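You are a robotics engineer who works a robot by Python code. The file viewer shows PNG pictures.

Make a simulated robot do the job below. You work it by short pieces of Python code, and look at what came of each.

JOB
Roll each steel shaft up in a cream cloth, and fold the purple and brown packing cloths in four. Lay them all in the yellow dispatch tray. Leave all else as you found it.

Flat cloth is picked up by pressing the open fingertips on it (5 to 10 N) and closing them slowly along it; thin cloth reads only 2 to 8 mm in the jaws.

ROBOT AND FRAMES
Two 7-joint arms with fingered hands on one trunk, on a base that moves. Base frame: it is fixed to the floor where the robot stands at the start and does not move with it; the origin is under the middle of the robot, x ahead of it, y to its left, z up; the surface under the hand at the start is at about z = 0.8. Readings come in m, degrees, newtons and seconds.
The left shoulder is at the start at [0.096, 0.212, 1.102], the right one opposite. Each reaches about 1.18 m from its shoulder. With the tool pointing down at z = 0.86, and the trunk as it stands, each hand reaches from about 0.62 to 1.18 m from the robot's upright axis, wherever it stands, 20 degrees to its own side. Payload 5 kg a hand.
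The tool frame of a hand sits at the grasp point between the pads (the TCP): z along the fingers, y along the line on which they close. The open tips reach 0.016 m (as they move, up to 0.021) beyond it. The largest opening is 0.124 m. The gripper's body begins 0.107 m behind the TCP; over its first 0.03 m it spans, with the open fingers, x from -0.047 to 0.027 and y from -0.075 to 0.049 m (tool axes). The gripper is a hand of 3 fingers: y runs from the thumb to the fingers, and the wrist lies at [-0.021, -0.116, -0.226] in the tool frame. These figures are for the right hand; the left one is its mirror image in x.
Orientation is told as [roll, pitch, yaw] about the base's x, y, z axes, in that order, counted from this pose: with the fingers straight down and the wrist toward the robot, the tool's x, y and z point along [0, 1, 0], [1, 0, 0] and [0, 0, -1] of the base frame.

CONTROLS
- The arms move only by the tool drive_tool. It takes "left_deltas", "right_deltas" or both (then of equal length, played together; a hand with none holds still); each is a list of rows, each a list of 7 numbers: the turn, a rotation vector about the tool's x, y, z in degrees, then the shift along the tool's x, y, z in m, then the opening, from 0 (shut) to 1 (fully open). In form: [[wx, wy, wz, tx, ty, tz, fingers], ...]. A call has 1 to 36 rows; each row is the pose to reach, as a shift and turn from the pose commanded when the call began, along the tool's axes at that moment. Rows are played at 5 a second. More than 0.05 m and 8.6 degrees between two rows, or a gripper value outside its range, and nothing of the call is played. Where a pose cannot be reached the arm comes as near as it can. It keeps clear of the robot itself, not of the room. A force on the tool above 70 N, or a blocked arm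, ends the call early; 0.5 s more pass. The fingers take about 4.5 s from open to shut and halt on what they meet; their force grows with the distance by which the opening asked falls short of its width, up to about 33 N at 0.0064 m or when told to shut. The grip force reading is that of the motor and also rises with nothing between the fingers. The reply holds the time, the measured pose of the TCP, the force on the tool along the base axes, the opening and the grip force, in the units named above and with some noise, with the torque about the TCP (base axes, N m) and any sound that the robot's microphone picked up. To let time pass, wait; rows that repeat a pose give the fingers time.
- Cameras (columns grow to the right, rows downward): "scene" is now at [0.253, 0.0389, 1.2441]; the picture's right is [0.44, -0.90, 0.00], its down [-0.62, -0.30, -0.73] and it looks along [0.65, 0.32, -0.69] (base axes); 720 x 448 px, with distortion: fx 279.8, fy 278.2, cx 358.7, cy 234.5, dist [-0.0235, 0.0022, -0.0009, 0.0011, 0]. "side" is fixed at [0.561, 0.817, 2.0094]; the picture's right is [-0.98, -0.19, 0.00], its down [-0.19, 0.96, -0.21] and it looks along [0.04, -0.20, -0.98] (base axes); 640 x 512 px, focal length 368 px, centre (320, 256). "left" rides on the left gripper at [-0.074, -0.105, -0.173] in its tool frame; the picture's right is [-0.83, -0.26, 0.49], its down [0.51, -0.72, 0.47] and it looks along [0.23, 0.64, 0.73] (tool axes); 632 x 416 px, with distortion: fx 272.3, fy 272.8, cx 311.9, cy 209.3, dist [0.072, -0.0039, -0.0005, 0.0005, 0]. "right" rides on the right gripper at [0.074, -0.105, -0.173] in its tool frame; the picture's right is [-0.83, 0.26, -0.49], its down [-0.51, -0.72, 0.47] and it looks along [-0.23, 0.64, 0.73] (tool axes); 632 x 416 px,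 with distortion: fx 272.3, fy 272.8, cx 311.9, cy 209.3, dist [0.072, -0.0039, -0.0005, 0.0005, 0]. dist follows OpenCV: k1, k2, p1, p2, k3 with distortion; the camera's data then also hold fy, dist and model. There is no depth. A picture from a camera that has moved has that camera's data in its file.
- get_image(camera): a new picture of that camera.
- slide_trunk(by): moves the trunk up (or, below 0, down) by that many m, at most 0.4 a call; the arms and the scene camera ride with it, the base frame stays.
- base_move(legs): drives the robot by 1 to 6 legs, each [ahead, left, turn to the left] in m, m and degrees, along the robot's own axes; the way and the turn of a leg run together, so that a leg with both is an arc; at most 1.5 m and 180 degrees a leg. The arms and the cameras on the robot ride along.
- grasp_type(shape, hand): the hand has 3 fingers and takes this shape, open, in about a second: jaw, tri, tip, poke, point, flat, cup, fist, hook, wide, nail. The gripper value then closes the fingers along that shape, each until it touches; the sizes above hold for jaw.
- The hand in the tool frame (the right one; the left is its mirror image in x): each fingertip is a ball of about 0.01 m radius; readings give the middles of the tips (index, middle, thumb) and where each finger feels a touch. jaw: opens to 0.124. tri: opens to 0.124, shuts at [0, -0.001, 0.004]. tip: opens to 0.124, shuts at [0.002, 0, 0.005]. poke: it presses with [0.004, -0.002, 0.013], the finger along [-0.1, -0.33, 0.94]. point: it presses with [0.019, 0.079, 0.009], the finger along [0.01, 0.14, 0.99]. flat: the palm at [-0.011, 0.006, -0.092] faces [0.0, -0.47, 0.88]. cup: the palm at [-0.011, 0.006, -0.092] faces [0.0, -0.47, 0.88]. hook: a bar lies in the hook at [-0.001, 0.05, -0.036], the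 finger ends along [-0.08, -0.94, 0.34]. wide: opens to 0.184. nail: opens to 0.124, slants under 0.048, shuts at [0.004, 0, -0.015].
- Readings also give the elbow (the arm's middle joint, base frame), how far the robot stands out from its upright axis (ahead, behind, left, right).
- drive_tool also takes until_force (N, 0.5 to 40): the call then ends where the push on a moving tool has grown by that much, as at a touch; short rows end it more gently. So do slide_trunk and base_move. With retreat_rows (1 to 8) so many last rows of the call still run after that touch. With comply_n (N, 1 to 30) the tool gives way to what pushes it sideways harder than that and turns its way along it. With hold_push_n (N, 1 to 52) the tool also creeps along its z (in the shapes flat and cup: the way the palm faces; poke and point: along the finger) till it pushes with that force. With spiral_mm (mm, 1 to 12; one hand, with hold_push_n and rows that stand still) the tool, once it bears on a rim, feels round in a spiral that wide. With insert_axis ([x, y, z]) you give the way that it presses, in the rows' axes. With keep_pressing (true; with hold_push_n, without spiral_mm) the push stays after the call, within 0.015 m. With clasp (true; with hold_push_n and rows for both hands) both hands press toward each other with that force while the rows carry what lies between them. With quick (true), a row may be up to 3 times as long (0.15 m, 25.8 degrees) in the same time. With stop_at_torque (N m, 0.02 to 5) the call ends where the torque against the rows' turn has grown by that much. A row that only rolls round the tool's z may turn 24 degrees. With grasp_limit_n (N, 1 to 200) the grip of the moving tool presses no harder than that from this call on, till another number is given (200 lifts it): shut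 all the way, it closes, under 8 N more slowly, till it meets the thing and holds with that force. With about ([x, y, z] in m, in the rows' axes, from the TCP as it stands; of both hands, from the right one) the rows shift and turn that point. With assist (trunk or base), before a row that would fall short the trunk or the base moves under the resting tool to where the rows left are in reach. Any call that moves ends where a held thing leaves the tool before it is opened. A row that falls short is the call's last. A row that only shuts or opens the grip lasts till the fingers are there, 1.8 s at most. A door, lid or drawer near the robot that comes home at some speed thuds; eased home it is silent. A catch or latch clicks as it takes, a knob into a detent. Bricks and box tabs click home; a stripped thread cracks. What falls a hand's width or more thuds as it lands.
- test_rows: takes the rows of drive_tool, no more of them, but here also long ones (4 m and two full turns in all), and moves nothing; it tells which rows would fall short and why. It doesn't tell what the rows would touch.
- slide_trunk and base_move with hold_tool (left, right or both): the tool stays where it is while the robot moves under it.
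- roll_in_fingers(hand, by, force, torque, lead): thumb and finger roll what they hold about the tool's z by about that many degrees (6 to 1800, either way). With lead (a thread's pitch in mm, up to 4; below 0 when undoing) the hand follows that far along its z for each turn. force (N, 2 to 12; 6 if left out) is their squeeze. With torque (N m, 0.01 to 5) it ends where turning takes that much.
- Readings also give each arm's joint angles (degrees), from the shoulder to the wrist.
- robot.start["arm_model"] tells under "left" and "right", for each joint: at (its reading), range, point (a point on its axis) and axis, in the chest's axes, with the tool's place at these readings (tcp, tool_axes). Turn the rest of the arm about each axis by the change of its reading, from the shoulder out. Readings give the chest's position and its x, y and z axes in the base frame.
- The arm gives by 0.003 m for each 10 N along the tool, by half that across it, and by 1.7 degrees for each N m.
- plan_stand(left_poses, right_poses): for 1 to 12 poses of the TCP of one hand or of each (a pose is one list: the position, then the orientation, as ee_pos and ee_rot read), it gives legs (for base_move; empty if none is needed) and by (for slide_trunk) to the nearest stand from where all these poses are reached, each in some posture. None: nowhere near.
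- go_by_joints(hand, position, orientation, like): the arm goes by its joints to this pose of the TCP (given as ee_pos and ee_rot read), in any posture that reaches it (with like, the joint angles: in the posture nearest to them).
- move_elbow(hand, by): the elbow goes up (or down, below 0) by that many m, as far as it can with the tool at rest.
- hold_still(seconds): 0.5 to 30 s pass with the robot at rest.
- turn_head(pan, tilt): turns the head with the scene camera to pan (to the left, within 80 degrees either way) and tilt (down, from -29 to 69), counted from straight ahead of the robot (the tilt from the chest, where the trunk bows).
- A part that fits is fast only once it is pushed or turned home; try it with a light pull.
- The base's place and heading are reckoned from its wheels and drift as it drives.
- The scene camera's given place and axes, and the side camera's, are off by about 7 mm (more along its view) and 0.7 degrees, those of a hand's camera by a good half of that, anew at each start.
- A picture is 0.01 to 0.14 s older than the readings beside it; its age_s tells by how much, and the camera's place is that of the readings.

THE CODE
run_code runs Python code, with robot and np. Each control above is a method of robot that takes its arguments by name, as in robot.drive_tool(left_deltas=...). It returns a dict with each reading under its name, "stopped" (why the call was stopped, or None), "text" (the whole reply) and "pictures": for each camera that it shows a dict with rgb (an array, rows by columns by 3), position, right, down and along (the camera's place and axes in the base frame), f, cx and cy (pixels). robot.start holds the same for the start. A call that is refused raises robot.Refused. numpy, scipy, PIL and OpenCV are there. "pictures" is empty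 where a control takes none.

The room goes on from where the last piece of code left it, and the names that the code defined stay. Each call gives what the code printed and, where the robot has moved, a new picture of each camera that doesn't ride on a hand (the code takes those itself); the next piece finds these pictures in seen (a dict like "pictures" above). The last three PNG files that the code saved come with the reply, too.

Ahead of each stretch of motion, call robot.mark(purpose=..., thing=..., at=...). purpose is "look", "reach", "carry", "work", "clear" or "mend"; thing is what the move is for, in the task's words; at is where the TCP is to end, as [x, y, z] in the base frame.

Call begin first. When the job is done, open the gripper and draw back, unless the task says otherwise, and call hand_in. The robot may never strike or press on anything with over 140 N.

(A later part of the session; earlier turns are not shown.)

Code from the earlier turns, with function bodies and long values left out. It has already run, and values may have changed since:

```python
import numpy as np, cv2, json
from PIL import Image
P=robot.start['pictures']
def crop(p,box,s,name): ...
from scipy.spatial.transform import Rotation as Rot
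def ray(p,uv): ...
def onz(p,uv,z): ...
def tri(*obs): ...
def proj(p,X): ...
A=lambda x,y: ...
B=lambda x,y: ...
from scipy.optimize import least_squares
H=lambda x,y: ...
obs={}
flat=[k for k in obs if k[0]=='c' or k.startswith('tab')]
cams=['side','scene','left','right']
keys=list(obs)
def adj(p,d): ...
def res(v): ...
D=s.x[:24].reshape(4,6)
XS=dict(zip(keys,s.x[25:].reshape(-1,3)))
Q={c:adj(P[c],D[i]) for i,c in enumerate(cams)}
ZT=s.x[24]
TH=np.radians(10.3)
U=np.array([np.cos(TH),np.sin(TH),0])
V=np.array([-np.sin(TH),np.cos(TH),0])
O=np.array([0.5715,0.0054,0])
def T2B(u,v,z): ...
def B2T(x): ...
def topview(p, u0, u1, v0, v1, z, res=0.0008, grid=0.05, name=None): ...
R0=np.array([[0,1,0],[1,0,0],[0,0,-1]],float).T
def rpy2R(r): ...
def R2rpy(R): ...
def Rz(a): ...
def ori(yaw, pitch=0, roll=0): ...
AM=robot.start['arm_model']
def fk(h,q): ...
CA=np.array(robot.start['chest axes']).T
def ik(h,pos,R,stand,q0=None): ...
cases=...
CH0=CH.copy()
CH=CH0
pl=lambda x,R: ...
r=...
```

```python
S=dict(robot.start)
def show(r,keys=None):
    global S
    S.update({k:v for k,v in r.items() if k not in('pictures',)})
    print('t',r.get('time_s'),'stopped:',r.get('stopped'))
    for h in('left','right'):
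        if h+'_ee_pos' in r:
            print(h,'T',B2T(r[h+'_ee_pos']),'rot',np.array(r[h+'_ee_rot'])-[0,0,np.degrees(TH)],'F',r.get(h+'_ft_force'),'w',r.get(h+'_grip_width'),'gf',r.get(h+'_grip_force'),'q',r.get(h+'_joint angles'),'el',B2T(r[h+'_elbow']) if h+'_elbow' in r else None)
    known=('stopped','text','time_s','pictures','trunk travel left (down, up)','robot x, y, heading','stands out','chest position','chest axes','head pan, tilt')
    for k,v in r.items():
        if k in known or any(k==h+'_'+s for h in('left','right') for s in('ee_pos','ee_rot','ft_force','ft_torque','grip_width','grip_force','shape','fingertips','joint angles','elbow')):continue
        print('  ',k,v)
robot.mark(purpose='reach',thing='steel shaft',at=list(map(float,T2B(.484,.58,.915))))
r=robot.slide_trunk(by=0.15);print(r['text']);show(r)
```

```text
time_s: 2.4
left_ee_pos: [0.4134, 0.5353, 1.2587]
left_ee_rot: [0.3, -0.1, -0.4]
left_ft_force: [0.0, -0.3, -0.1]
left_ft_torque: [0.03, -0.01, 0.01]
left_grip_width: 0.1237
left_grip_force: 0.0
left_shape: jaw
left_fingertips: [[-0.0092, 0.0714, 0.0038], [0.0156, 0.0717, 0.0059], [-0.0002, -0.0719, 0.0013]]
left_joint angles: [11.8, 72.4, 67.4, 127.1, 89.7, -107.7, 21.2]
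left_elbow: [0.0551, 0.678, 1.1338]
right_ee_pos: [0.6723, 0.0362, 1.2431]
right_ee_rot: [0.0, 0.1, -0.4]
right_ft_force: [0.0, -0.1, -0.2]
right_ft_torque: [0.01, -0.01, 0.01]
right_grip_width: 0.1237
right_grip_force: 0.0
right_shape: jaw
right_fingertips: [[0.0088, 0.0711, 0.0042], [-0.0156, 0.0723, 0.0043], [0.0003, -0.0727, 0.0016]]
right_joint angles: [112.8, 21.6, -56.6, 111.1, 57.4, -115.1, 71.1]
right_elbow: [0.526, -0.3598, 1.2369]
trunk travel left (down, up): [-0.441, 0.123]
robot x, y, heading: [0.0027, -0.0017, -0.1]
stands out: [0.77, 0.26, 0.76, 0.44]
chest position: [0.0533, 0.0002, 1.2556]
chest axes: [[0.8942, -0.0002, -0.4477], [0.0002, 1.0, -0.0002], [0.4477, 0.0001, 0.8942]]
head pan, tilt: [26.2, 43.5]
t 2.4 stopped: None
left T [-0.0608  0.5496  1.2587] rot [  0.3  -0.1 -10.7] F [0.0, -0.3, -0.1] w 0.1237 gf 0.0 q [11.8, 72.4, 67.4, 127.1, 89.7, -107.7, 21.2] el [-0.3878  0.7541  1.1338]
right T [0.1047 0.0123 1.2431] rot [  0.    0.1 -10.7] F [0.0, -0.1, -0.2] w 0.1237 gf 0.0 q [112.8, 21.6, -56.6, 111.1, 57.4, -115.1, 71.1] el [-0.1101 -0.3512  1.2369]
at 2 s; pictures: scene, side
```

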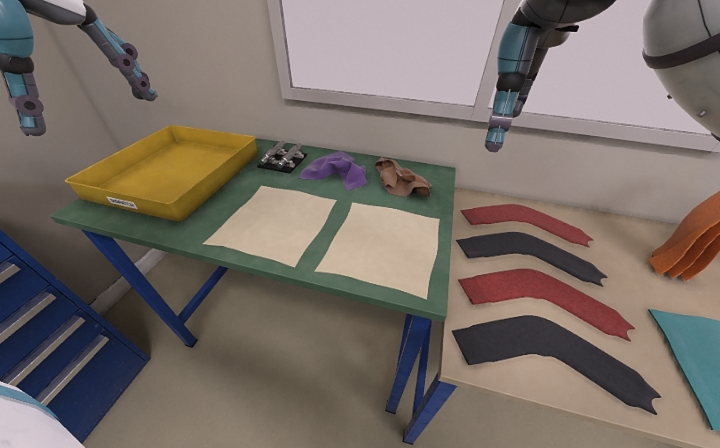

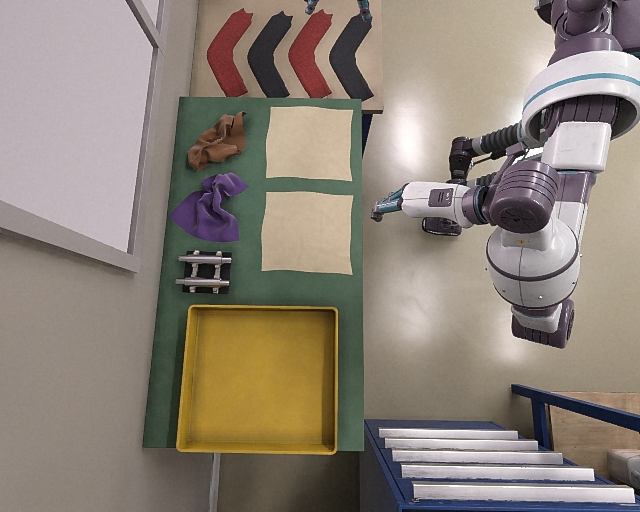

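```python
CH=np.array(S['chest position'])-[.0027,-.0017,0];CA=np.array(S['chest axes']).T
for h,n,x,R in cases:
    q,e,el=ik(h,T2B(*x),R,(-.45,.38,0),np.array([100,45,-60,100,100,-70,-20.]));print(h,n,np.round(q),round(e,1),el)
def leg_to(u,v,head=0):
    x,y,a=S['robot x, y, heading'];d=T2B(u,v,0)-[x,y,0];t=np.degrees(TH)+head-a
    l=Rz(-(a+t/2))@d/np.sinc(t/360)
    return [float(l[0]),float(l[1]),float(t)]
L=leg_to(-.45,.38);print(L)
r=robot.base_move(legs=[L]);show(r);print(r['robot x, y, heading'],B2T(r['robot x, y, heading'][:2]+[0]))
r=robot.turn_head(pan=5,tilt=52);print(r['head pan, tilt'])
```

```text
left shaft1 [102.  22. -62.  35. 100. -85. -81.] 0.0 [0.0645 0.7398 1.147 ]
left shaft2 [103.  23. -61.  28. 100. -89. -88.] 0.0 [0.0629 0.7511 1.1575]
left shaft2 tilt [108.  15. -67.   9. 104. -94. -93.] 10.6 [0.0868 0.682  1.1908]
left put c2 [ 89.  44. -70. 109.  91. -65. -33.] 0.0 [-0.0512  0.9025  1.0863]
left put c1 [ 96.  11. -79.  92.  78. -61. -14.] 0.0 [0.0665 0.648  1.0837]
left pinch c1 far [ 98.   2. -78.  72.  84. -60. -25.] 0.0 [0.0749 0.5725 1.1001]
left pinch c1 near [ 95.   7. -82.  97.  71. -60.  -3.] 0.0 [0.0674 0.6136 1.0784]
right pinch c1 near [ 67.  74. -49. 113. 108. -69. -61.] 0.0 [-0.2594 -0.2814  1.1403]
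right pinch c2 near [ 87.  45. -72. 120.  84. -62. -23.] 0.0 [-0.0626 -0.1466  1.0792]
right pinch c2 far [ 91.  36. -69.  96.  92. -67. -39.] 0.0 [-0.0103 -0.0855  1.0826]
right flat c1 [ 49.  57. -19.  85. 124. -86. -85.] 0.0 [-0.2483 -0.2244  1.0086]
right flat c2 [ 71.  21. -59.  98.  86. -48. -41.] 0.0 [-0.0463  0.0289  0.9339]
left tray [  99.   54.  -69.   37.  113.  -98. -107.] 0.0 [-0.0852  0.9629  1.1691]
left tray [ 70.  74. -44.  84.  75. -52.   7.] 0.0 [-0.2584  1.0477  1.1524]
left tray [ 88.  57. -61.  82.  60. -58.  25.] 0.0 [-0.1204  0.9772  1.1244]
left fold near [ 88.  54. -78. 138.  40. -72.  56.] 0.0 [-0.105   0.9585  1.103 ]
right fold near [ 75.  69. -64. 139.  47. -62.  41.] 0.0 [-0.2211 -0.2656  1.1263]
left purple far [102.  10. -70.  42.  47. -59.  35.] 0.0 [0.0832 0.6394 1.1361]
right brown far [ 98.  22. -68.  59.  46. -62.  37.] 0.0 [0.0542 0.019  1.1146]
[0.08470718658122822, 0.29456444014835603, 10.4]
t 5.7 stopped: None
left T [-0.0411  0.9167  1.2604] rot [ 0.3 -0.3 -0.2] F [0.3, -0.1, -0.5] w 0.1237 gf 0.0 q [11.8, 72.4, 67.5, 127.1, 89.8, -107.6, 21.2] el [-0.3994  1.0601  1.134 ]
right T [0.2194 0.4192 1.2442] rot [ 0.1  0.1 -0.2] F [0.0, 0.0, 0.0] w 0.1237 gf 0.0 q [112.9, 21.6, -56.5, 111.1, 57.6, -115.1, 71.1] el [0.0759 0.0233 1.2371]
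[0.061, 0.3031, 10.7] [-0.449   0.3842  0.    ]
[5.1, 52.0]
at 7 s; pictures: scene, side
```

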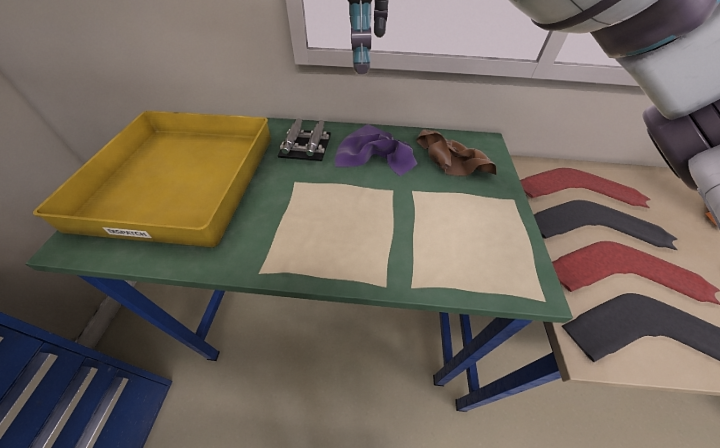

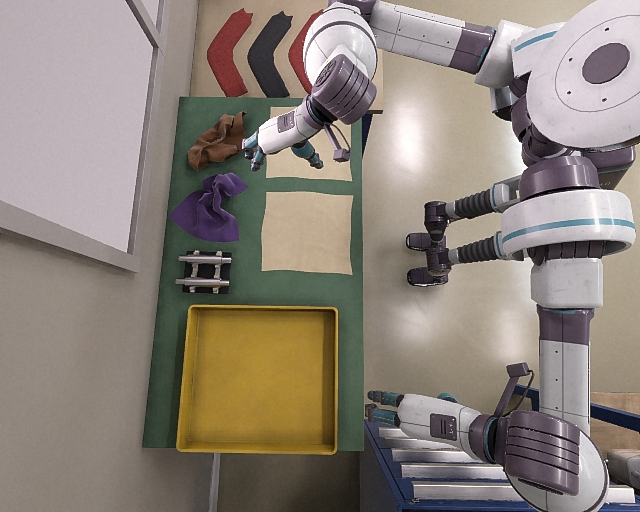

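```python
def gi(c):
    r=robot.get_image(camera=c);return r['pictures'][c]
P1={c:gi(c) for c in cams}
# mount corrections, kept in each camera's own axes
def axes(p): return np.array([p['right'],p['down'],p['along']]).T
MC={c:(axes(P[c]).T@D[i,:3],axes(P[c]).T@D[i,3:]) for i,c in enumerate(cams)}
def cor(c,p):
    a=axes(p);return adj(p,np.r_[a@MC[c][0],a@MC[c][1]])
def marked(p,X,s=2,box=None,name=None):
    im=p['rgb'];x0=y0=0
    if box: x0,y0,x1,y1=box;im=im[y0:y1,x0:x1]
    im=cv2.resize(np.ascontiguousarray(im),None,fx=s,fy=s,interpolation=cv2.INTER_CUBIC)
    if X is not None:
        for a in proj(p,X):
            if np.all(np.abs(a)<5000): cv2.circle(im,(int(round((a[0]-x0+.5)*s-.5)),int(round((a[1]-y0+.5)*s-.5))),2,(255,0,0),-1)
    if name:Image.fromarray(im).save(name)
    return im
XA=np.array([XS[k] for k in keys])
marked(cor('scene',P1['scene']),XA,4,(240,100,590,330),'a.png')
marked(cor('right',P1['right']),XA,2,None,'b.png')
marked(cor('left',P1['left']),XA,2,None,'c.png');
```

```text
at 7 s; pictures: a.png, b.png, c.png
```

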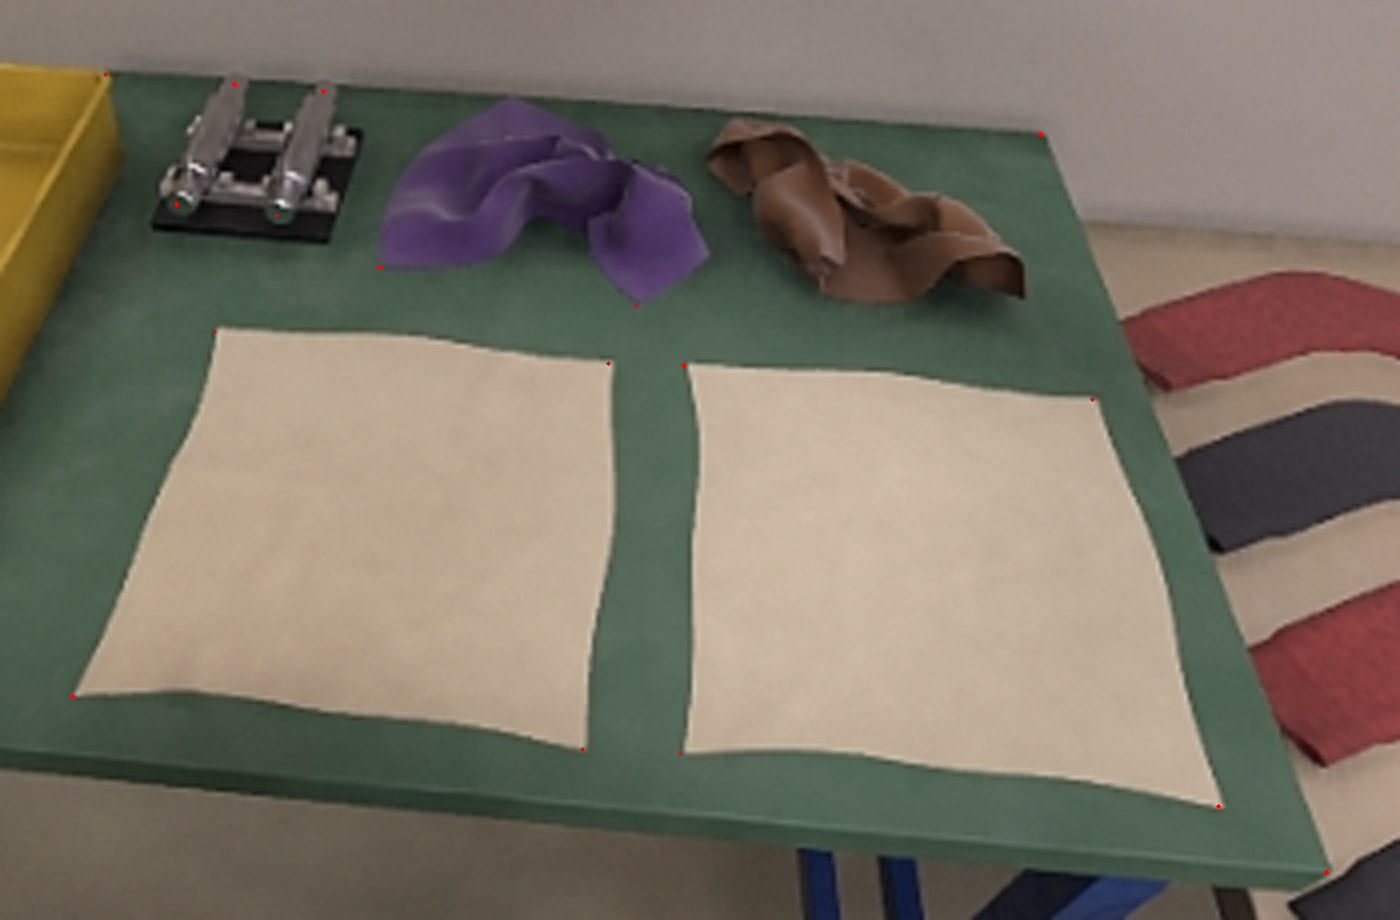

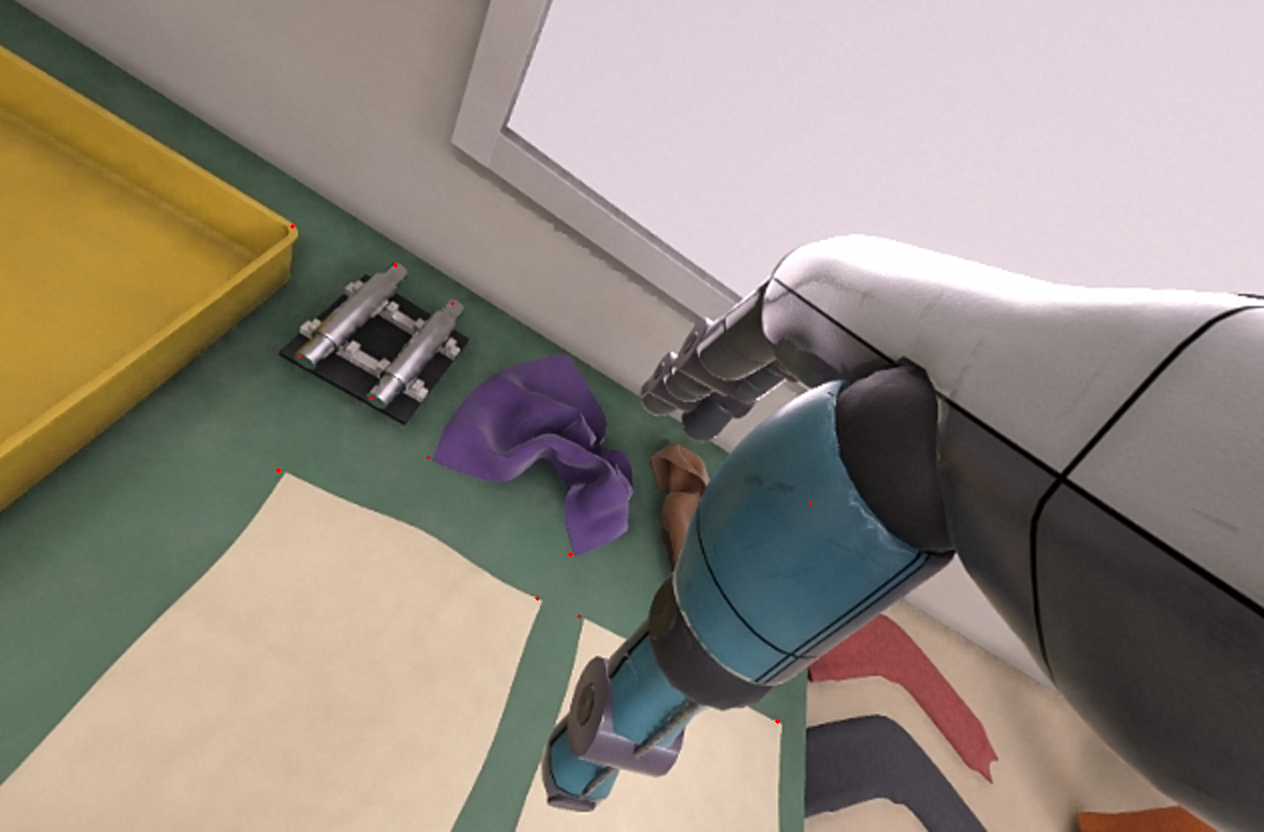

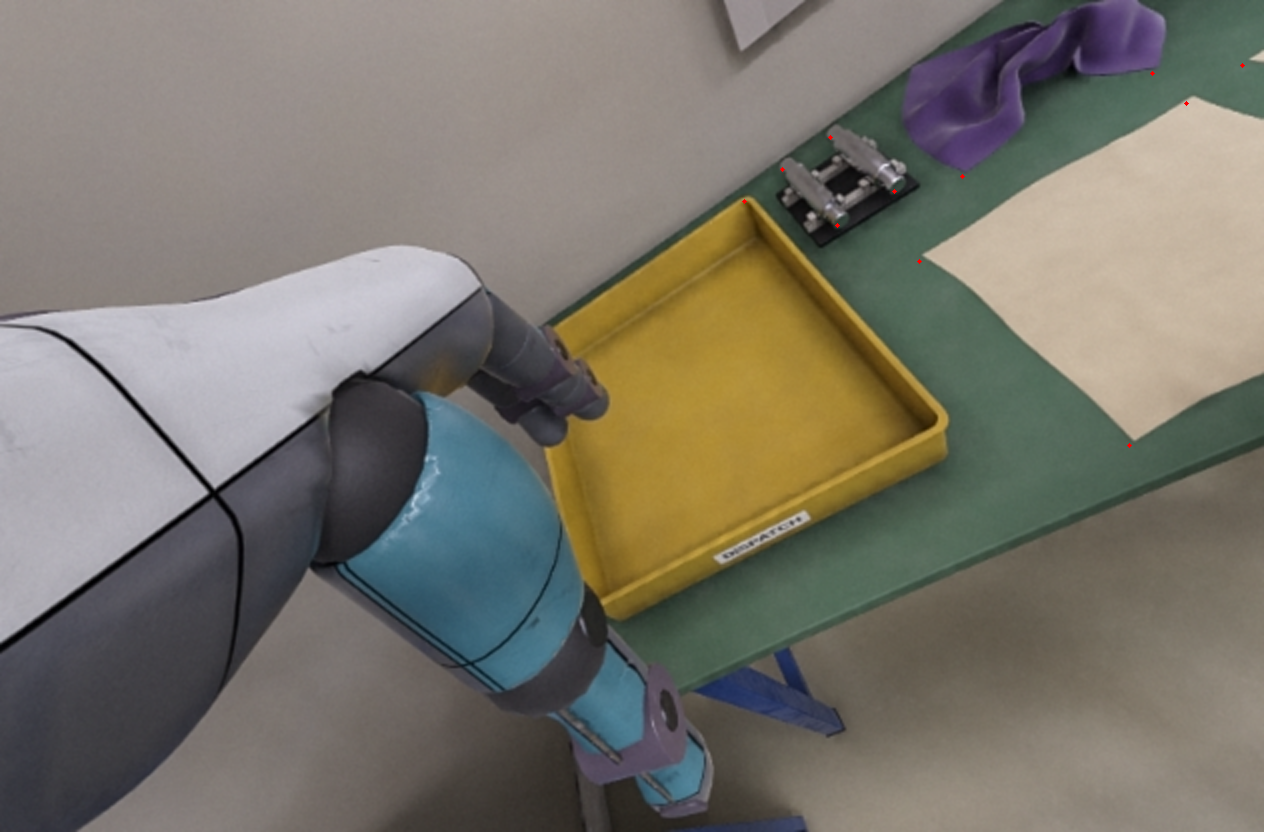

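```python
C=lambda x,y:(240+(x+.5)/4-.5,100+(y+.5)/4-.5)
OB=[] # (key, picture id, uv)
PIC={(c,0):P[c] for c in cams};PIC.update({(c,1):P1[c] for c in cams if c!='side'})
for k in obs:
    for c,uv in obs[k].items(): OB.append((k,(c,0),uv))
for k,v in {'c2_far_l':(218,328),'c2_far_r':(613,363),'c1_far_l':(688,364),'c1_far_r':(1098,399),'c2_near_l':(74,696),'c2_near_r':(586,750),'c1_near_l':(684,753),'c1_near_r':(1223,808),'tab_far_r':(1044,133),'tab_near_r':(1330,873),'pur2':(381,267),'pur1':(641,303),'sh1near':(282,214),'sh2near':(181,205)}.items():OB.append((k,('scene',1),C(*v)))
for k,v in {'c2_far_l':(285,473),'c2_far_r':(542,600),'c1_far_l':(584,618),'c1_far_r':(781,723),'pur2':(433,459),'pur1':(576,555),'sh1near':(377,402),'sh2near':(305,361),'sh1far':(456,307),'sh2far':(399,271)}.items():OB.append((k,('right',1),H(*v)))
for k,v in {'c2_far_l':(922,256),'c2_far_r':(1193,96),'c1_far_l':(1250,59),'c2_near_l':(1134,439),'pur2':(966,171),'pur1':(1160,68),'sh1near':(898,185),'sh2near':(841,219)}.items():OB.append((k,('left',1),H(*v)))
pids=list(PIC)
def camfix(p,m,dr=None,e=None):
    a=axes(p);q=adj(p,np.r_[a@m[:3],a@m[3:]])
    if e is not None:q=adj(q,e)
    if dr is not None:
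        R=Rz(np.degrees(dr[2]));q['position']=R@q['position']+[dr[0],dr[1],0]
        for s_ in('right','down','along'):q[s_]=R@q[s_]
    return q
def res2(v):
    M=v[:24].reshape(4,6);z=v[24];dr=v[25:28];E=v[28:28+6*len(pids)].reshape(-1,6);X=dict(zip(keys,v[28+6*len(pids):].reshape(-1,3)));r=[]
    for i,c in enumerate(cams):
        s=1 if i<2 else .6
        r+=list(M[i,:3]/(.005*s))+list(M[i,3:]/np.radians(.5*s))
    r+=list(dr/[.02,.02,.02])
    QQ={}
    for j,pid in enumerate(pids):
        s=1 if pid[0] in('left','right') else .3
        r+=list(E[j,:3]/(.002*s))+list(E[j,3:]/np.radians(.2*s))
        QQ[pid]=camfix(PIC[pid],M[cams.index(pid[0])],dr if pid[1]==0 else None,E[j])
    for k,pid,uv in OB:r+=list((proj(QQ[pid],X[k])[0]-uv)/.5)
    for k in flat:r.append((X[k][2]-z-(.002 if k[0]=='c' else 0))/.001)
    return np.array(r)
s=least_squares(res2,np.r_[np.zeros(24),.881,np.zeros(3+6*len(pids)),XA.ravel()],loss='soft_l1')
M=s.x[:24].reshape(4,6);ZT=s.x[24];DR=s.x[25:28];XS=dict(zip(keys,s.x[28+6*len(pids):].reshape(-1,3)))
print(s.cost,ZT,DR,M[:,:3],np.degrees(M[:,3:]))
def cor(c,p): return camfix(p,M[cams.index(c)],DR if c=='side' else None)
O=XS['tab_near_r']*[1,1,0];d=XS['tab_far_r']-XS['tab_near_r'];TH=np.arctan2(d[1],d[0]);U=np.array([np.cos(TH),np.sin(TH),0]);V=np.array([-np.sin(TH),np.cos(TH),0])
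print(O,np.degrees(TH))
for k in keys:print(k,B2T(XS[k]))
def cam(c): return cor(c,gi(c))
pr=cor('right',P1['right'])
a=topview(pr,.38,.6,.52,.72,.915,.00025,.02);b=topview(cor('side',P1['side']),.38,.6,.52,.72,.915,.00025,.02)
Image.fromarray(np.hstack([a,b])).save('a.png')
```

```text
20.272039518815948 0.8823384800867569 [-0.0002 -0.0006 -0.0025] [[ 0.0023  0.0025 -0.0015]
 [ 0.0007 -0.0044  0.0047]
 [-0.0007 -0.0022  0.0001]
 [-0.0009  0.0021 -0.    ]] [[ 0.2291  0.0769  0.0763]
 [-0.0896  0.595  -0.5418]
 [ 0.3245  0.3443 -0.2391]
 [ 0.0537 -0.0844  0.0215]]
[0.5723 0.004  0.    ] 10.120195322056706
tab_far_r [ 0.6281 -0.      0.8818]
tab_near_r [0.     0.     0.8824]
c1_far_r [0.312  0.0358 0.8844]
c1_near_r [0.0289 0.0425 0.8839]
c1_near_l [0.0322 0.3051 0.8844]
c1_far_l [0.3154 0.2978 0.8844]
c2_far_r [0.3118 0.3465 0.8848]
c2_near_r [0.0299 0.3539 0.8842]
c2_far_l [0.3149 0.6089 0.8846]
pur1 [0.3704 0.3295 0.8847]
pur2 [0.3923 0.5098 0.8851]
sh1near [0.4029 0.581  0.9154]
sh1far [0.5624 0.5777 0.9153]
sh2near [0.4043 0.6515 0.9174]
sh2far [0.5638 0.6481 0.9155]
tray_far_r [0.5037 0.7236 0.9537]
c2_near_l [0.0327 0.6148 0.8845]
at 7 s; pictures: a.png
```

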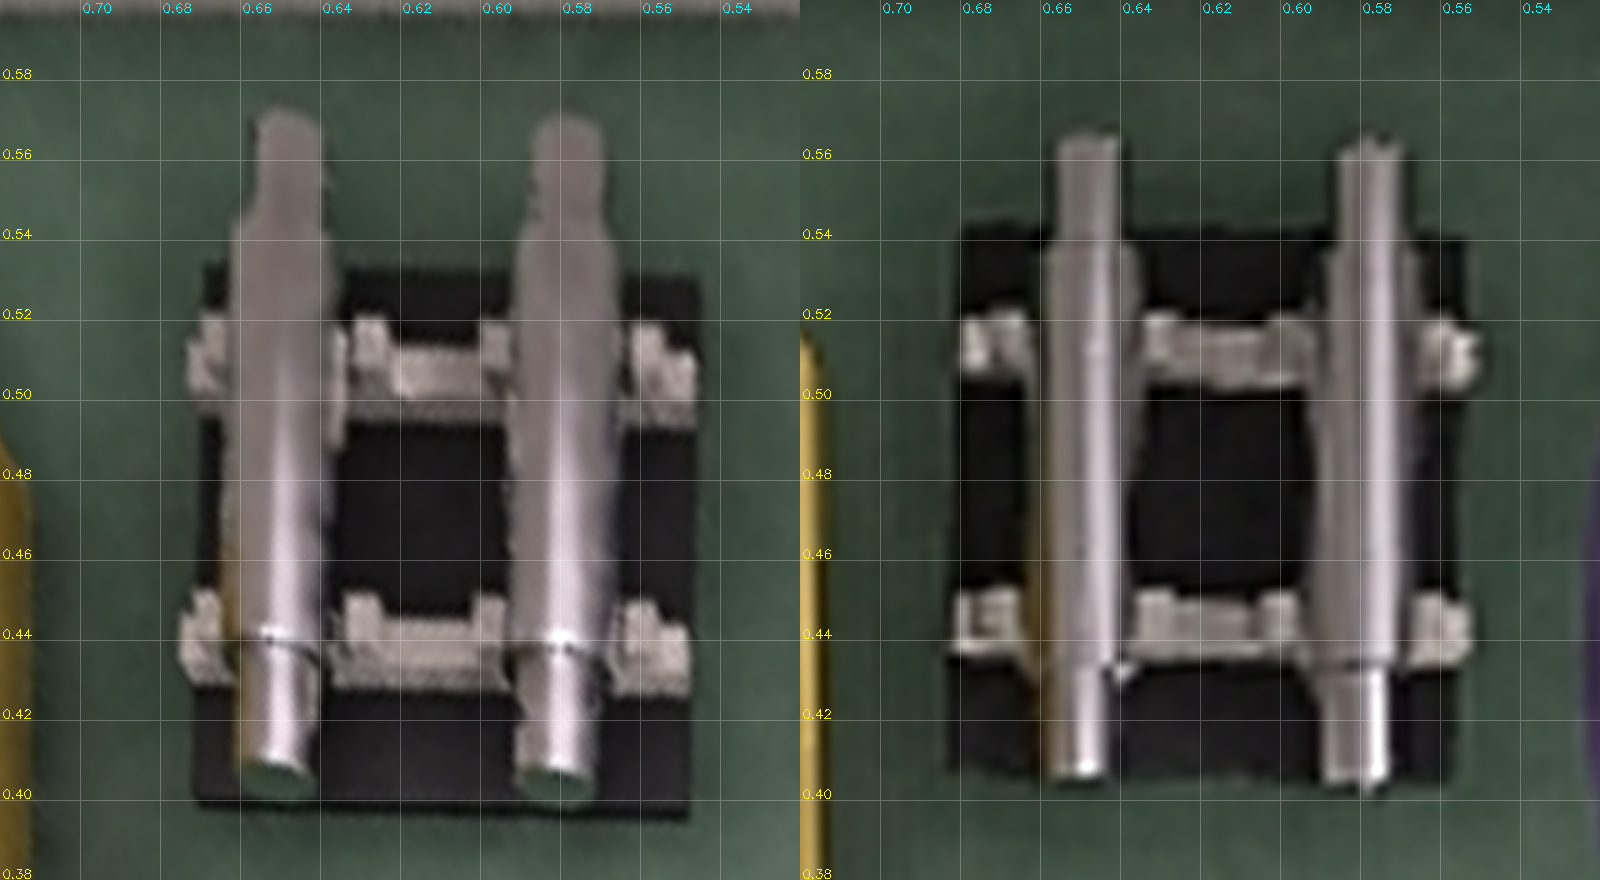

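```python
from scipy.interpolate import PchipInterpolator
CMD={}
def sync(h,op=None,comp=False):
    p=np.array(S[h+'_ee_pos'],float);R=rpy2R(S[h+'_ee_rot'])
    if comp: p=p-np.array([0,0,S[h+'_ft_force'][2]*.0003])
    CMD[h]=[p,R,(CMD[h][2] if h in CMD else 1.) if op is None else op]
sync('left',1.);sync('right',1.)
def W(u,v,z,yaw,w=None,pitch=0,roll=0,t=None):
    return dict(p=T2B(u,v,z),R=ori(yaw,pitch,roll),o=None if w is None else min(1,max(0,w/.124)),t=t)
def plan(h,wps,speed=.2,rs=35,start=None):
    p0,Ra,o0=start or CMD[h];ps=[p0];Rs=[Ra];os_=[o0];ts=[0]
    for w in wps:
        o=os_[-1] if w['o'] is None else w['o']
        dt=max(np.linalg.norm(w['p']-ps[-1])/speed,np.degrees(Rot.from_matrix(Rs[-1].T@w['R']).magnitude())/rs,.2)
        ts.append(ts[-1]+(w['t'] or dt));ps.append(w['p']);Rs.append(w['R']);os_.append(o)
    rv=[np.degrees(Rot.from_matrix(Ra.T@R).as_rotvec()) for R in Rs]
    Y=np.c_[rv,np.array([B2T(p) for p in ps]),os_]
    f=PchipInterpolator(ts,Y)
    def g(t):
        y=f(np.clip(t,0,ts[-1]));return np.c_[y[:,:3],(np.array([T2B(*x) for x in y[:,3:6]])-p0)@Ra,np.clip(y[:,6],0,1)]
    return g,ts[-1],[ps[-1],Rs[-1],os_[-1]]
def rows_ok(r):
    r=np.vstack([np.zeros(7),r])
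    a=np.degrees((Rot.from_rotvec(np.radians(r[:-1,:3])).inv()*Rot.from_rotvec(np.radians(r[1:,:3]))).magnitude())
    return np.linalg.norm(np.diff(r[:,3:6],axis=0),axis=1).max()<.0495 and a.max()<8.5
def build(left=None,right=None,speed=.18,rs=32,hold=0):
    pls={h:plan(h,w,speed,rs) for h,w in(('left',left),('right',right)) if w}
    T=max(p[1] for p in pls.values());n=max(1,int(np.ceil(T/.2-1e-6)))
    while True:
        rows={h:p[0](np.arange(1,n+1)/n*p[1]) for h,p in pls.items()}
        if all(rows_ok(r) for r in rows.values()):break
        n+=1
    if hold: rows={h:np.vstack([r]+[r[-1:]]*hold) for h,r in rows.items()}
    return rows,{h:p[2] for h,p in pls.items()}
def test(left=None,right=None,**k):
    rows,_=build(left,right,**k);n=len(next(iter(rows.values())))
    if n>36: idx=np.round(np.linspace(0,n-1,36)).astype(int);rows={h:r[idx] for h,r in rows.items()}
    print(n,'rows:',robot.test_rows(**{h+'_deltas':r.tolist() for h,r in rows.items()})['text'])
def go(left=None,right=None,speed=.18,rs=32,hold=0,quiet=False,**kw):
    rows,ends=build(left,right,speed,rs,hold)
    r=robot.drive_tool(**{h+'_deltas':x.tolist() for h,x in rows.items()},**kw)
    if quiet:S.update({k:v for k,v in r.items() if k!='pictures'})
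    else:show(r)
    special=r['stopped'] or 'hold_push_n' in kw or 'comply_n' in kw
    for h,e in ends.items():
        CMD[h]=list(e)
        err=np.array(r[h+'_ee_pos'])-e[0];ea=np.degrees(Rot.from_matrix(rpy2R(r[h+'_ee_rot'])@e[1].T).magnitude())
        if special or np.linalg.norm(err)>.006 or ea>3:
            sync(h,comp=True)
            if ea<2: CMD[h][1]=e[1]
            if not special: print('!! off',h,err,ea)
    return r
def mark(p,t,u,v,z): robot.mark(purpose=p,thing=t,at=list(map(float,T2B(u,v,z))))
test(left=[W(.40,.62,1.06,-80,.05),W(.477,.58,.98,-91,.046),W(.477,.58,.917,-91),W(.477,.58,1.0,-91),W(.2,.46,.95,-90),W(.173,.45,.9,-90),W(.173,.45,1.,-90),W(.24,.06,.95,-90),W(.24,.06,.9,-90)],
     right=[W(.11,.25,1.05,90,.04),W(.11,-.1,1.05,90,.04)])
```

```text
53 rows: left hand would fall short: row 14, 15, 16, 17, 18, 19, 31, 32, 33, 34, 35, 36 (row 14: joint 2 at its end (1 is at the shoulder); short by 0.034 m and 3.0 degrees; another posture of the arm reaches the last pose; with assist the robot looks for a place from which the rows are in reach)
left fingertips at the last pose, as now bent (base frame): [[0.802, 0.035, 0.896], [0.827, 0.038, 0.895], [0.786, 0.177, 0.898]]
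right fingertips at the last pose, as now bent (base frame): [[0.677, -0.006, 1.047], [0.701, -0.001, 1.046], [0.711, -0.145, 1.049]]
at 7 s; pictures: scene, side
```

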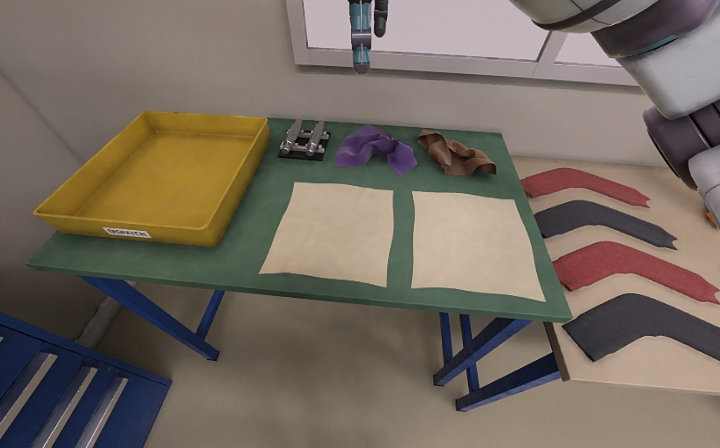

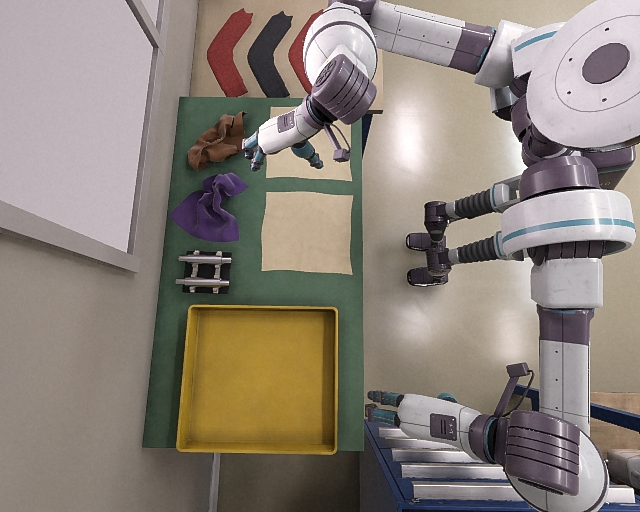

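```python
def chest(): return np.array(S['chest position']),np.array(S['chest axes']).T
def fkT(h,q):
    c,Rc=chest();x,R,pp=fk(h,q);return c+Rc@x,Rc@R,(c+pp@Rc.T)
def ik2(h,pos,R,q0):
    rg=np.array(AM[h]['range'])
    def r(q):
        x,Rx,_=fkT(h,q);return np.r_[(x-pos)*1000,np.degrees(Rot.from_matrix(Rx@R.T).as_rotvec())*3,.3*((q-rg.mean(1))/(rg[:,1]-rg[:,0])*2)**3]
    s=least_squares(r,np.clip(q0,rg[:,0]+1,rg[:,1]-1),bounds=(rg[:,0],rg[:,1]));return s.x,np.abs(s.fun[:6]).max()
tgt=W(.46,.585,1.03,-91)
q1,e=ik2('left',tgt['p'],tgt['R'],np.array([102,22,-62,35,100,-85,-81.]));print(q1,e)
q0=np.array(S['left_joint angles'])
for s_ in np.linspace(0,1,11):
    x,R,pp=fkT('left',q0+(q1-q0)*s_);print(round(s_,1),B2T(x),'wrist',B2T(pp[5]),'elbow',B2T(pp[3]))
```

```text
[108.7478  27.3758 -67.3642  46.242  107.3042 -88.2001 -73.0781] 0.0002401552783253785
0.0 [-0.0445  0.918   1.2604] wrist [-0.1617  0.9383  1.4854] elbow [-0.403   1.0591  1.1341]
0.1 [-0.0075  0.9372  1.2181] wrist [-0.1106  1.0025  1.4414] elbow [-0.3799  1.0474  1.0925]
0.2 [0.0403 0.9387 1.1705] wrist [-0.0468  1.0461  1.384 ] elbow [-0.3445  1.0317  1.0563]
0.3 [0.0973 0.92   1.123 ] wrist [0.0293 1.0627 1.3224] elbow [-0.2985  1.0119  1.0288]
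0.4 [0.1596 0.8811 1.0808] wrist [0.1139 1.0499 1.2657] elbow [-0.2445  0.988   1.0128]
0.5 [0.2221 0.8257 1.0473] wrist [0.2005 1.0101 1.2212] elbow [-0.1859  0.9604  1.0103]
0.6 [0.2801 0.7605 1.0234] wrist [0.282  0.95   1.1932] elbow [-0.1262  0.9296  1.0223]
0.7 [0.3312 0.6945 1.0089] wrist [0.3525 0.879  1.1829] elbow [-0.0694  0.8961  1.0488]
0.8 [0.376  0.6378 1.0033] wrist [0.4093 0.8078 1.1896] elbow [-0.0188  0.8605  1.0886]
0.9 [0.4177 0.5992 1.0084] wrist [0.4525 0.7461 1.2133] elbow [0.0225 0.8237 1.14  ]
1.0 [0.46  0.585 1.03 ] wrist [0.4833 0.7004 1.2556] elbow [0.0522 0.7864 1.2005]
at 7 s; pictures: none, as the robot has not moved
```

```python
mark('reach','steel shaft',.477,.58,.917)
tgt=W(.465,.583,1.05,-91)
r=robot.go_by_joints(hand='left',position=list(map(float,tgt['p'])),orientation=list(map(float,R2rpy(tgt['R']))),like=[float(x) for x in q1]);show(r)
sync('left');print(np.array(r['left_ee_pos'])-tgt['p'],R2rpy(tgt['R']),r['left_ee_rot'])
pl_=cam('left');marked(pl_,np.array([XS[k] for k in keys]),2,None,'a.png');
```

```text
t 13.4 stopped: None
left T [0.4648 0.5837 1.0502] rot [  0.       0.1    -91.2202] F [0.0, 0.1, -0.1] w 0.1237 gf 0.1 q [110.2, 26.1, -66.9, 44.2, 106.9, -89.7, -73.2] el [0.0574 0.778  1.212 ]
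right T [0.2177 0.4225 1.2443] rot [ 0.1     0.1    -0.0202] F [-0.1, -0.1, 0.0] w 0.1237 gf 0.1 q [112.9, 21.6, -56.5, 111.1, 57.5, -115.1, 71.1] el [0.0753 0.025  1.2371]
[-0.0003  0.0006  0.0002] [  0.       0.     -80.8798] [0.0, 0.1, -81.1]
at 13 s; pictures: scene, side, a.png
```

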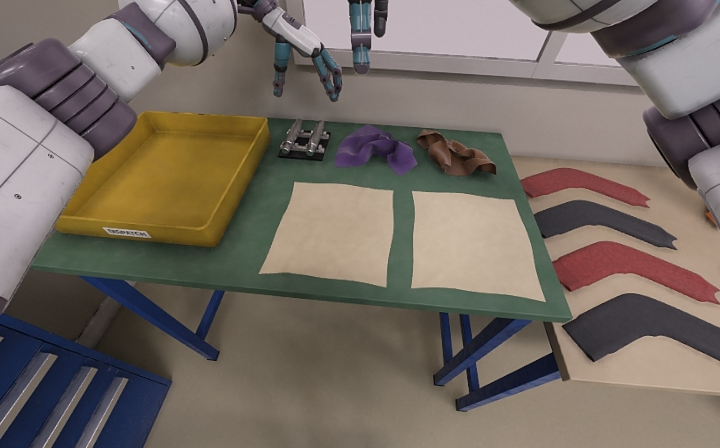

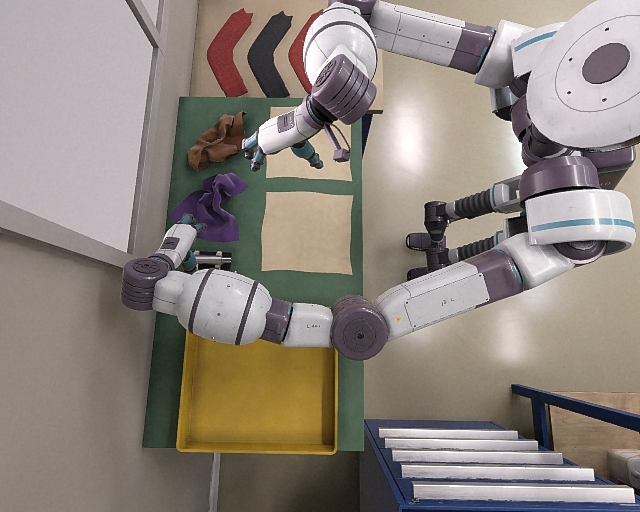

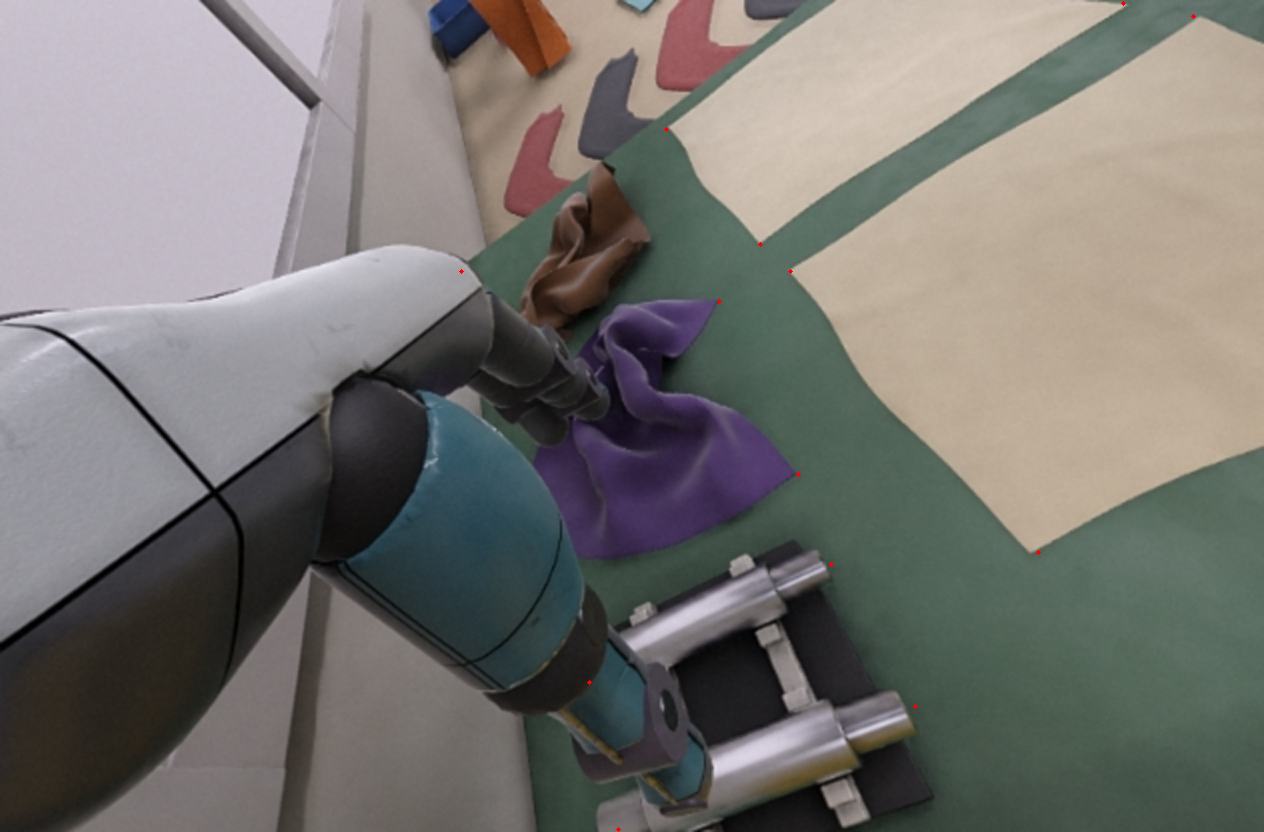

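```python
CMD['left'][:2]=[tgt['p'],tgt['R']]
r=go(left=[W(.478,.58,.958,-91,.046,t=2.8),W(.478,.58,.917,-91,t=1.0)],hold=1)
print(r['left_fingertips'])
pl_=cam('left');marked(pl_,np.array([XS[k] for k in keys]),2,None,'a.png');
marked(cam('scene'),None,6,(250,80,370,180),'b.png');
```

```text
t 17.5 stopped: None
left T [0.4779 0.58   0.917 ] rot [  0.      -0.1    -91.2202] F [-0.1, -0.1, -0.2] w 0.0466 gf 0.1 q [103.4, 22.0, -67.3, 35.8, 105.3, -84.2, -82.2] el [0.0616 0.7458 1.1551]
right T [0.2179 0.4224 1.2442] rot [ 0.      0.1    -0.0202] F [0.1, 0.3, 0.0] w 0.1237 gf 0.1 q [113.0, 21.6, -56.5, 111.0, 57.6, -115.2, 71.1] el [0.0753 0.025  1.2371]
   left joints allow a turn about the tool's z of [10.0, -210.0]
[[-0.0084, 0.0331, 0.0045], [0.0157, 0.0328, 0.0052], [0.0005, -0.0353, 0.0036]]
at 18 s; pictures: scene, side, a.png, b.png
```

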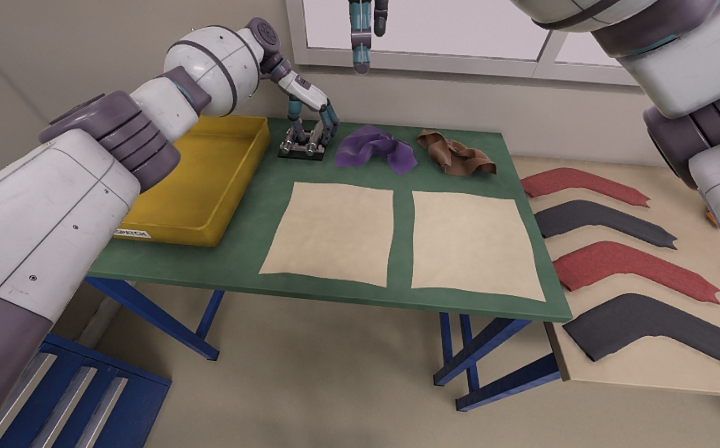

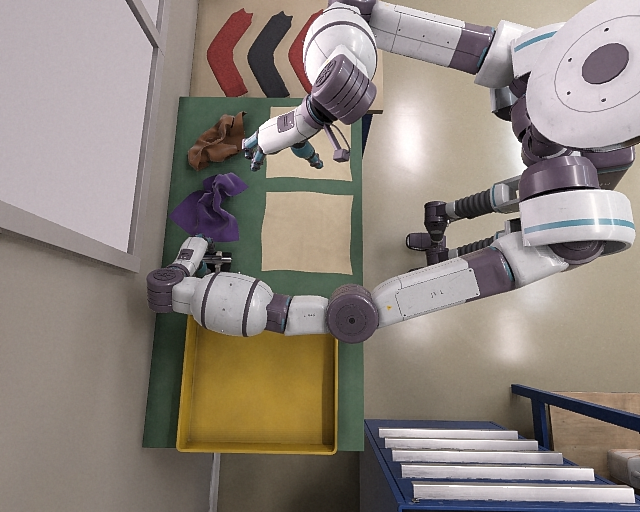

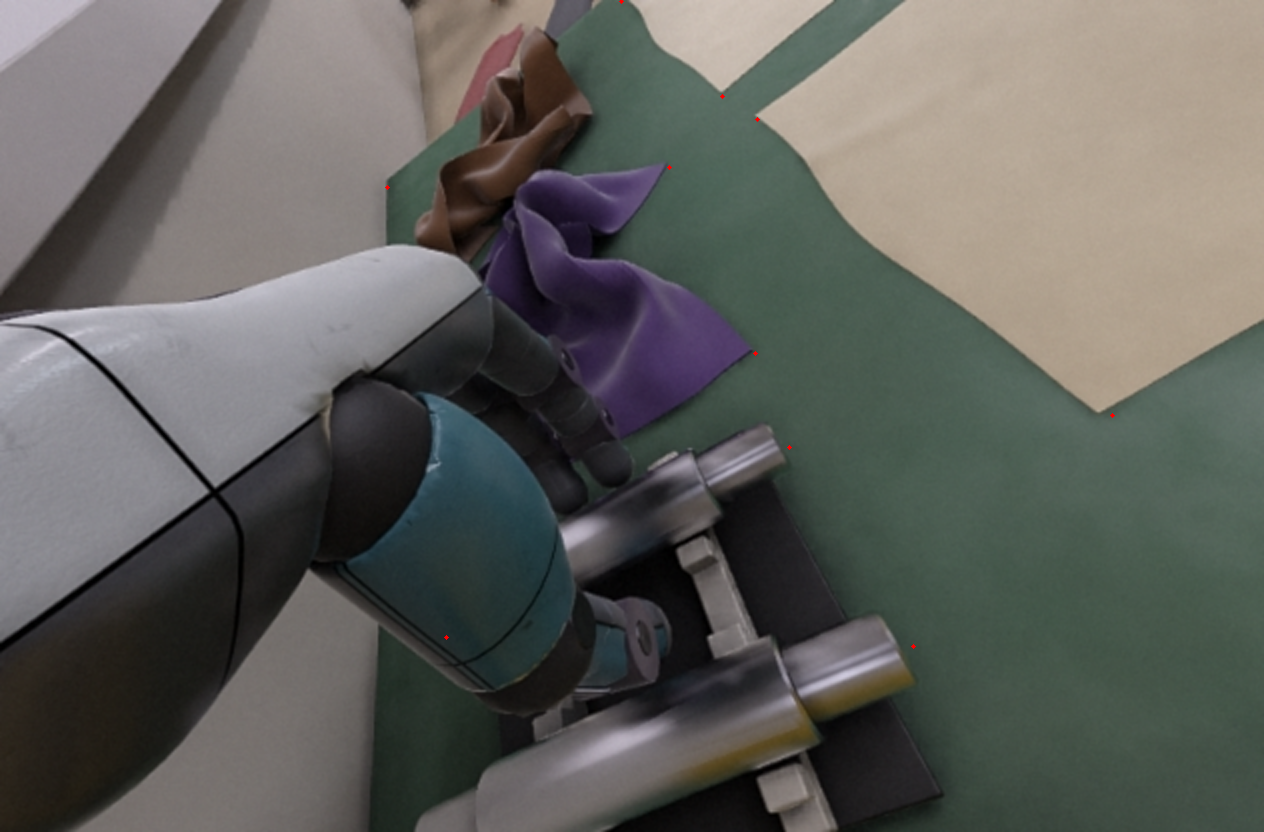

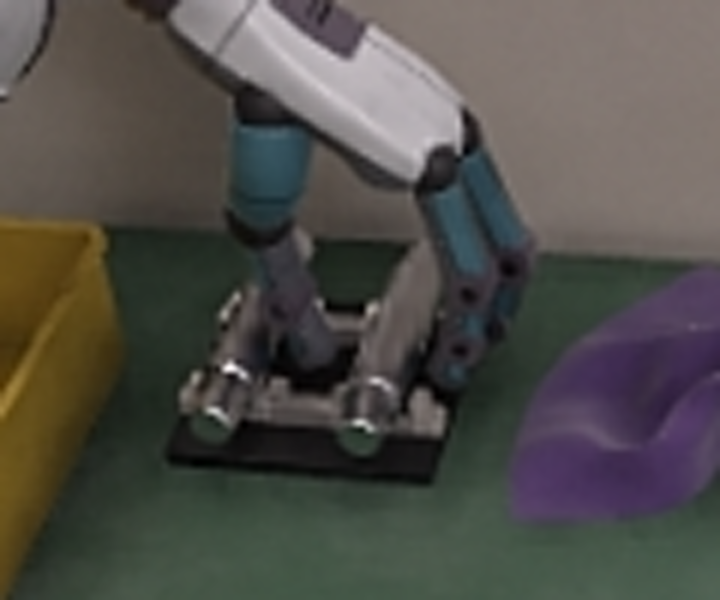

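```python
r=go(left=[W(.478,.58,.916,-91,0,t=.2)],hold=6)
print(r['left_fingertips'])
if .02<r['left_grip_width']<.03:
    mark('carry','steel shaft',.168,.47,.9)
    r=go(left=[W(.478,.58,.965,-91,0,t=1.)])
    print(r['left_fingertips'],r['left_ft_torque'])
marked(cam('left'),None,2,None,'a.png');
```

```text
t 20.0 stopped: None
left T [0.4785 0.5806 0.9157] rot [  0.       0.     -91.2202] F [-0.1, 1.2, -0.3] w 0.0257 gf 33.1 q [103.4, 21.9, -67.3, 35.4, 105.2, -84.3, -82.4] el [0.0615 0.7446 1.1548]
right T [0.2179 0.4226 1.2442] rot [ 0.      0.1    -0.0202] F [0.2, -0.4, -0.2] w 0.1237 gf 0.1 q [113.0, 21.6, -56.5, 111.0, 57.6, -115.2, 71.1] el [0.0753 0.025  1.2371]
   left_mean force [-0.17, -0.34, -0.12]
   left_touch [[-0.0095, 0.0182, 0.0054], [0.0164, 0.0191, 0.0041], [-0.0003, -0.0096, 0.0027]]
   right_mean force [-0.03, -0.15, -0.08]
   left joints allow a turn about the tool's z of [10.0, -210.0]
[[-0.0091, 0.0244, 0.0046], [0.0144, 0.026, 0.0043], [-0.0003, -0.0164, 0.0041]]
t 21.6 stopped: None
left T [0.4786 0.5791 0.9649] rot [ -0.1      0.1    -91.2202] F [0.0, -0.1, -6.2] w 0.0256 gf 33.1 q [106.4, 23.0, -68.3, 37.7, 106.6, -86.1, -79.4] el [0.0632 0.7538 1.1799]
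right T [0.2188 0.4225 1.2436] rot [ 0.      0.2    -0.0202] F [0.2, -0.1, 0.0] w 0.1237 gf 0.1 q [112.9, 21.6, -56.5, 111.1, 57.6, -115.1, 71.1] el [0.0753 0.025  1.2371]
   left_touch [[-0.0095, 0.0182, 0.0052], [0.0161, 0.0189, 0.004], [0.0004, -0.009, 0.0032]]
   left joints allow a turn about the tool's z of [10.0, -210.0]
[[-0.0098, 0.0249, 0.005], [0.0144, 0.026, 0.0043], [-0.0003, -0.0164, 0.0041]] [0.03, 0.05, -0.01]
at 22 s; pictures: scene, side, a.png
```

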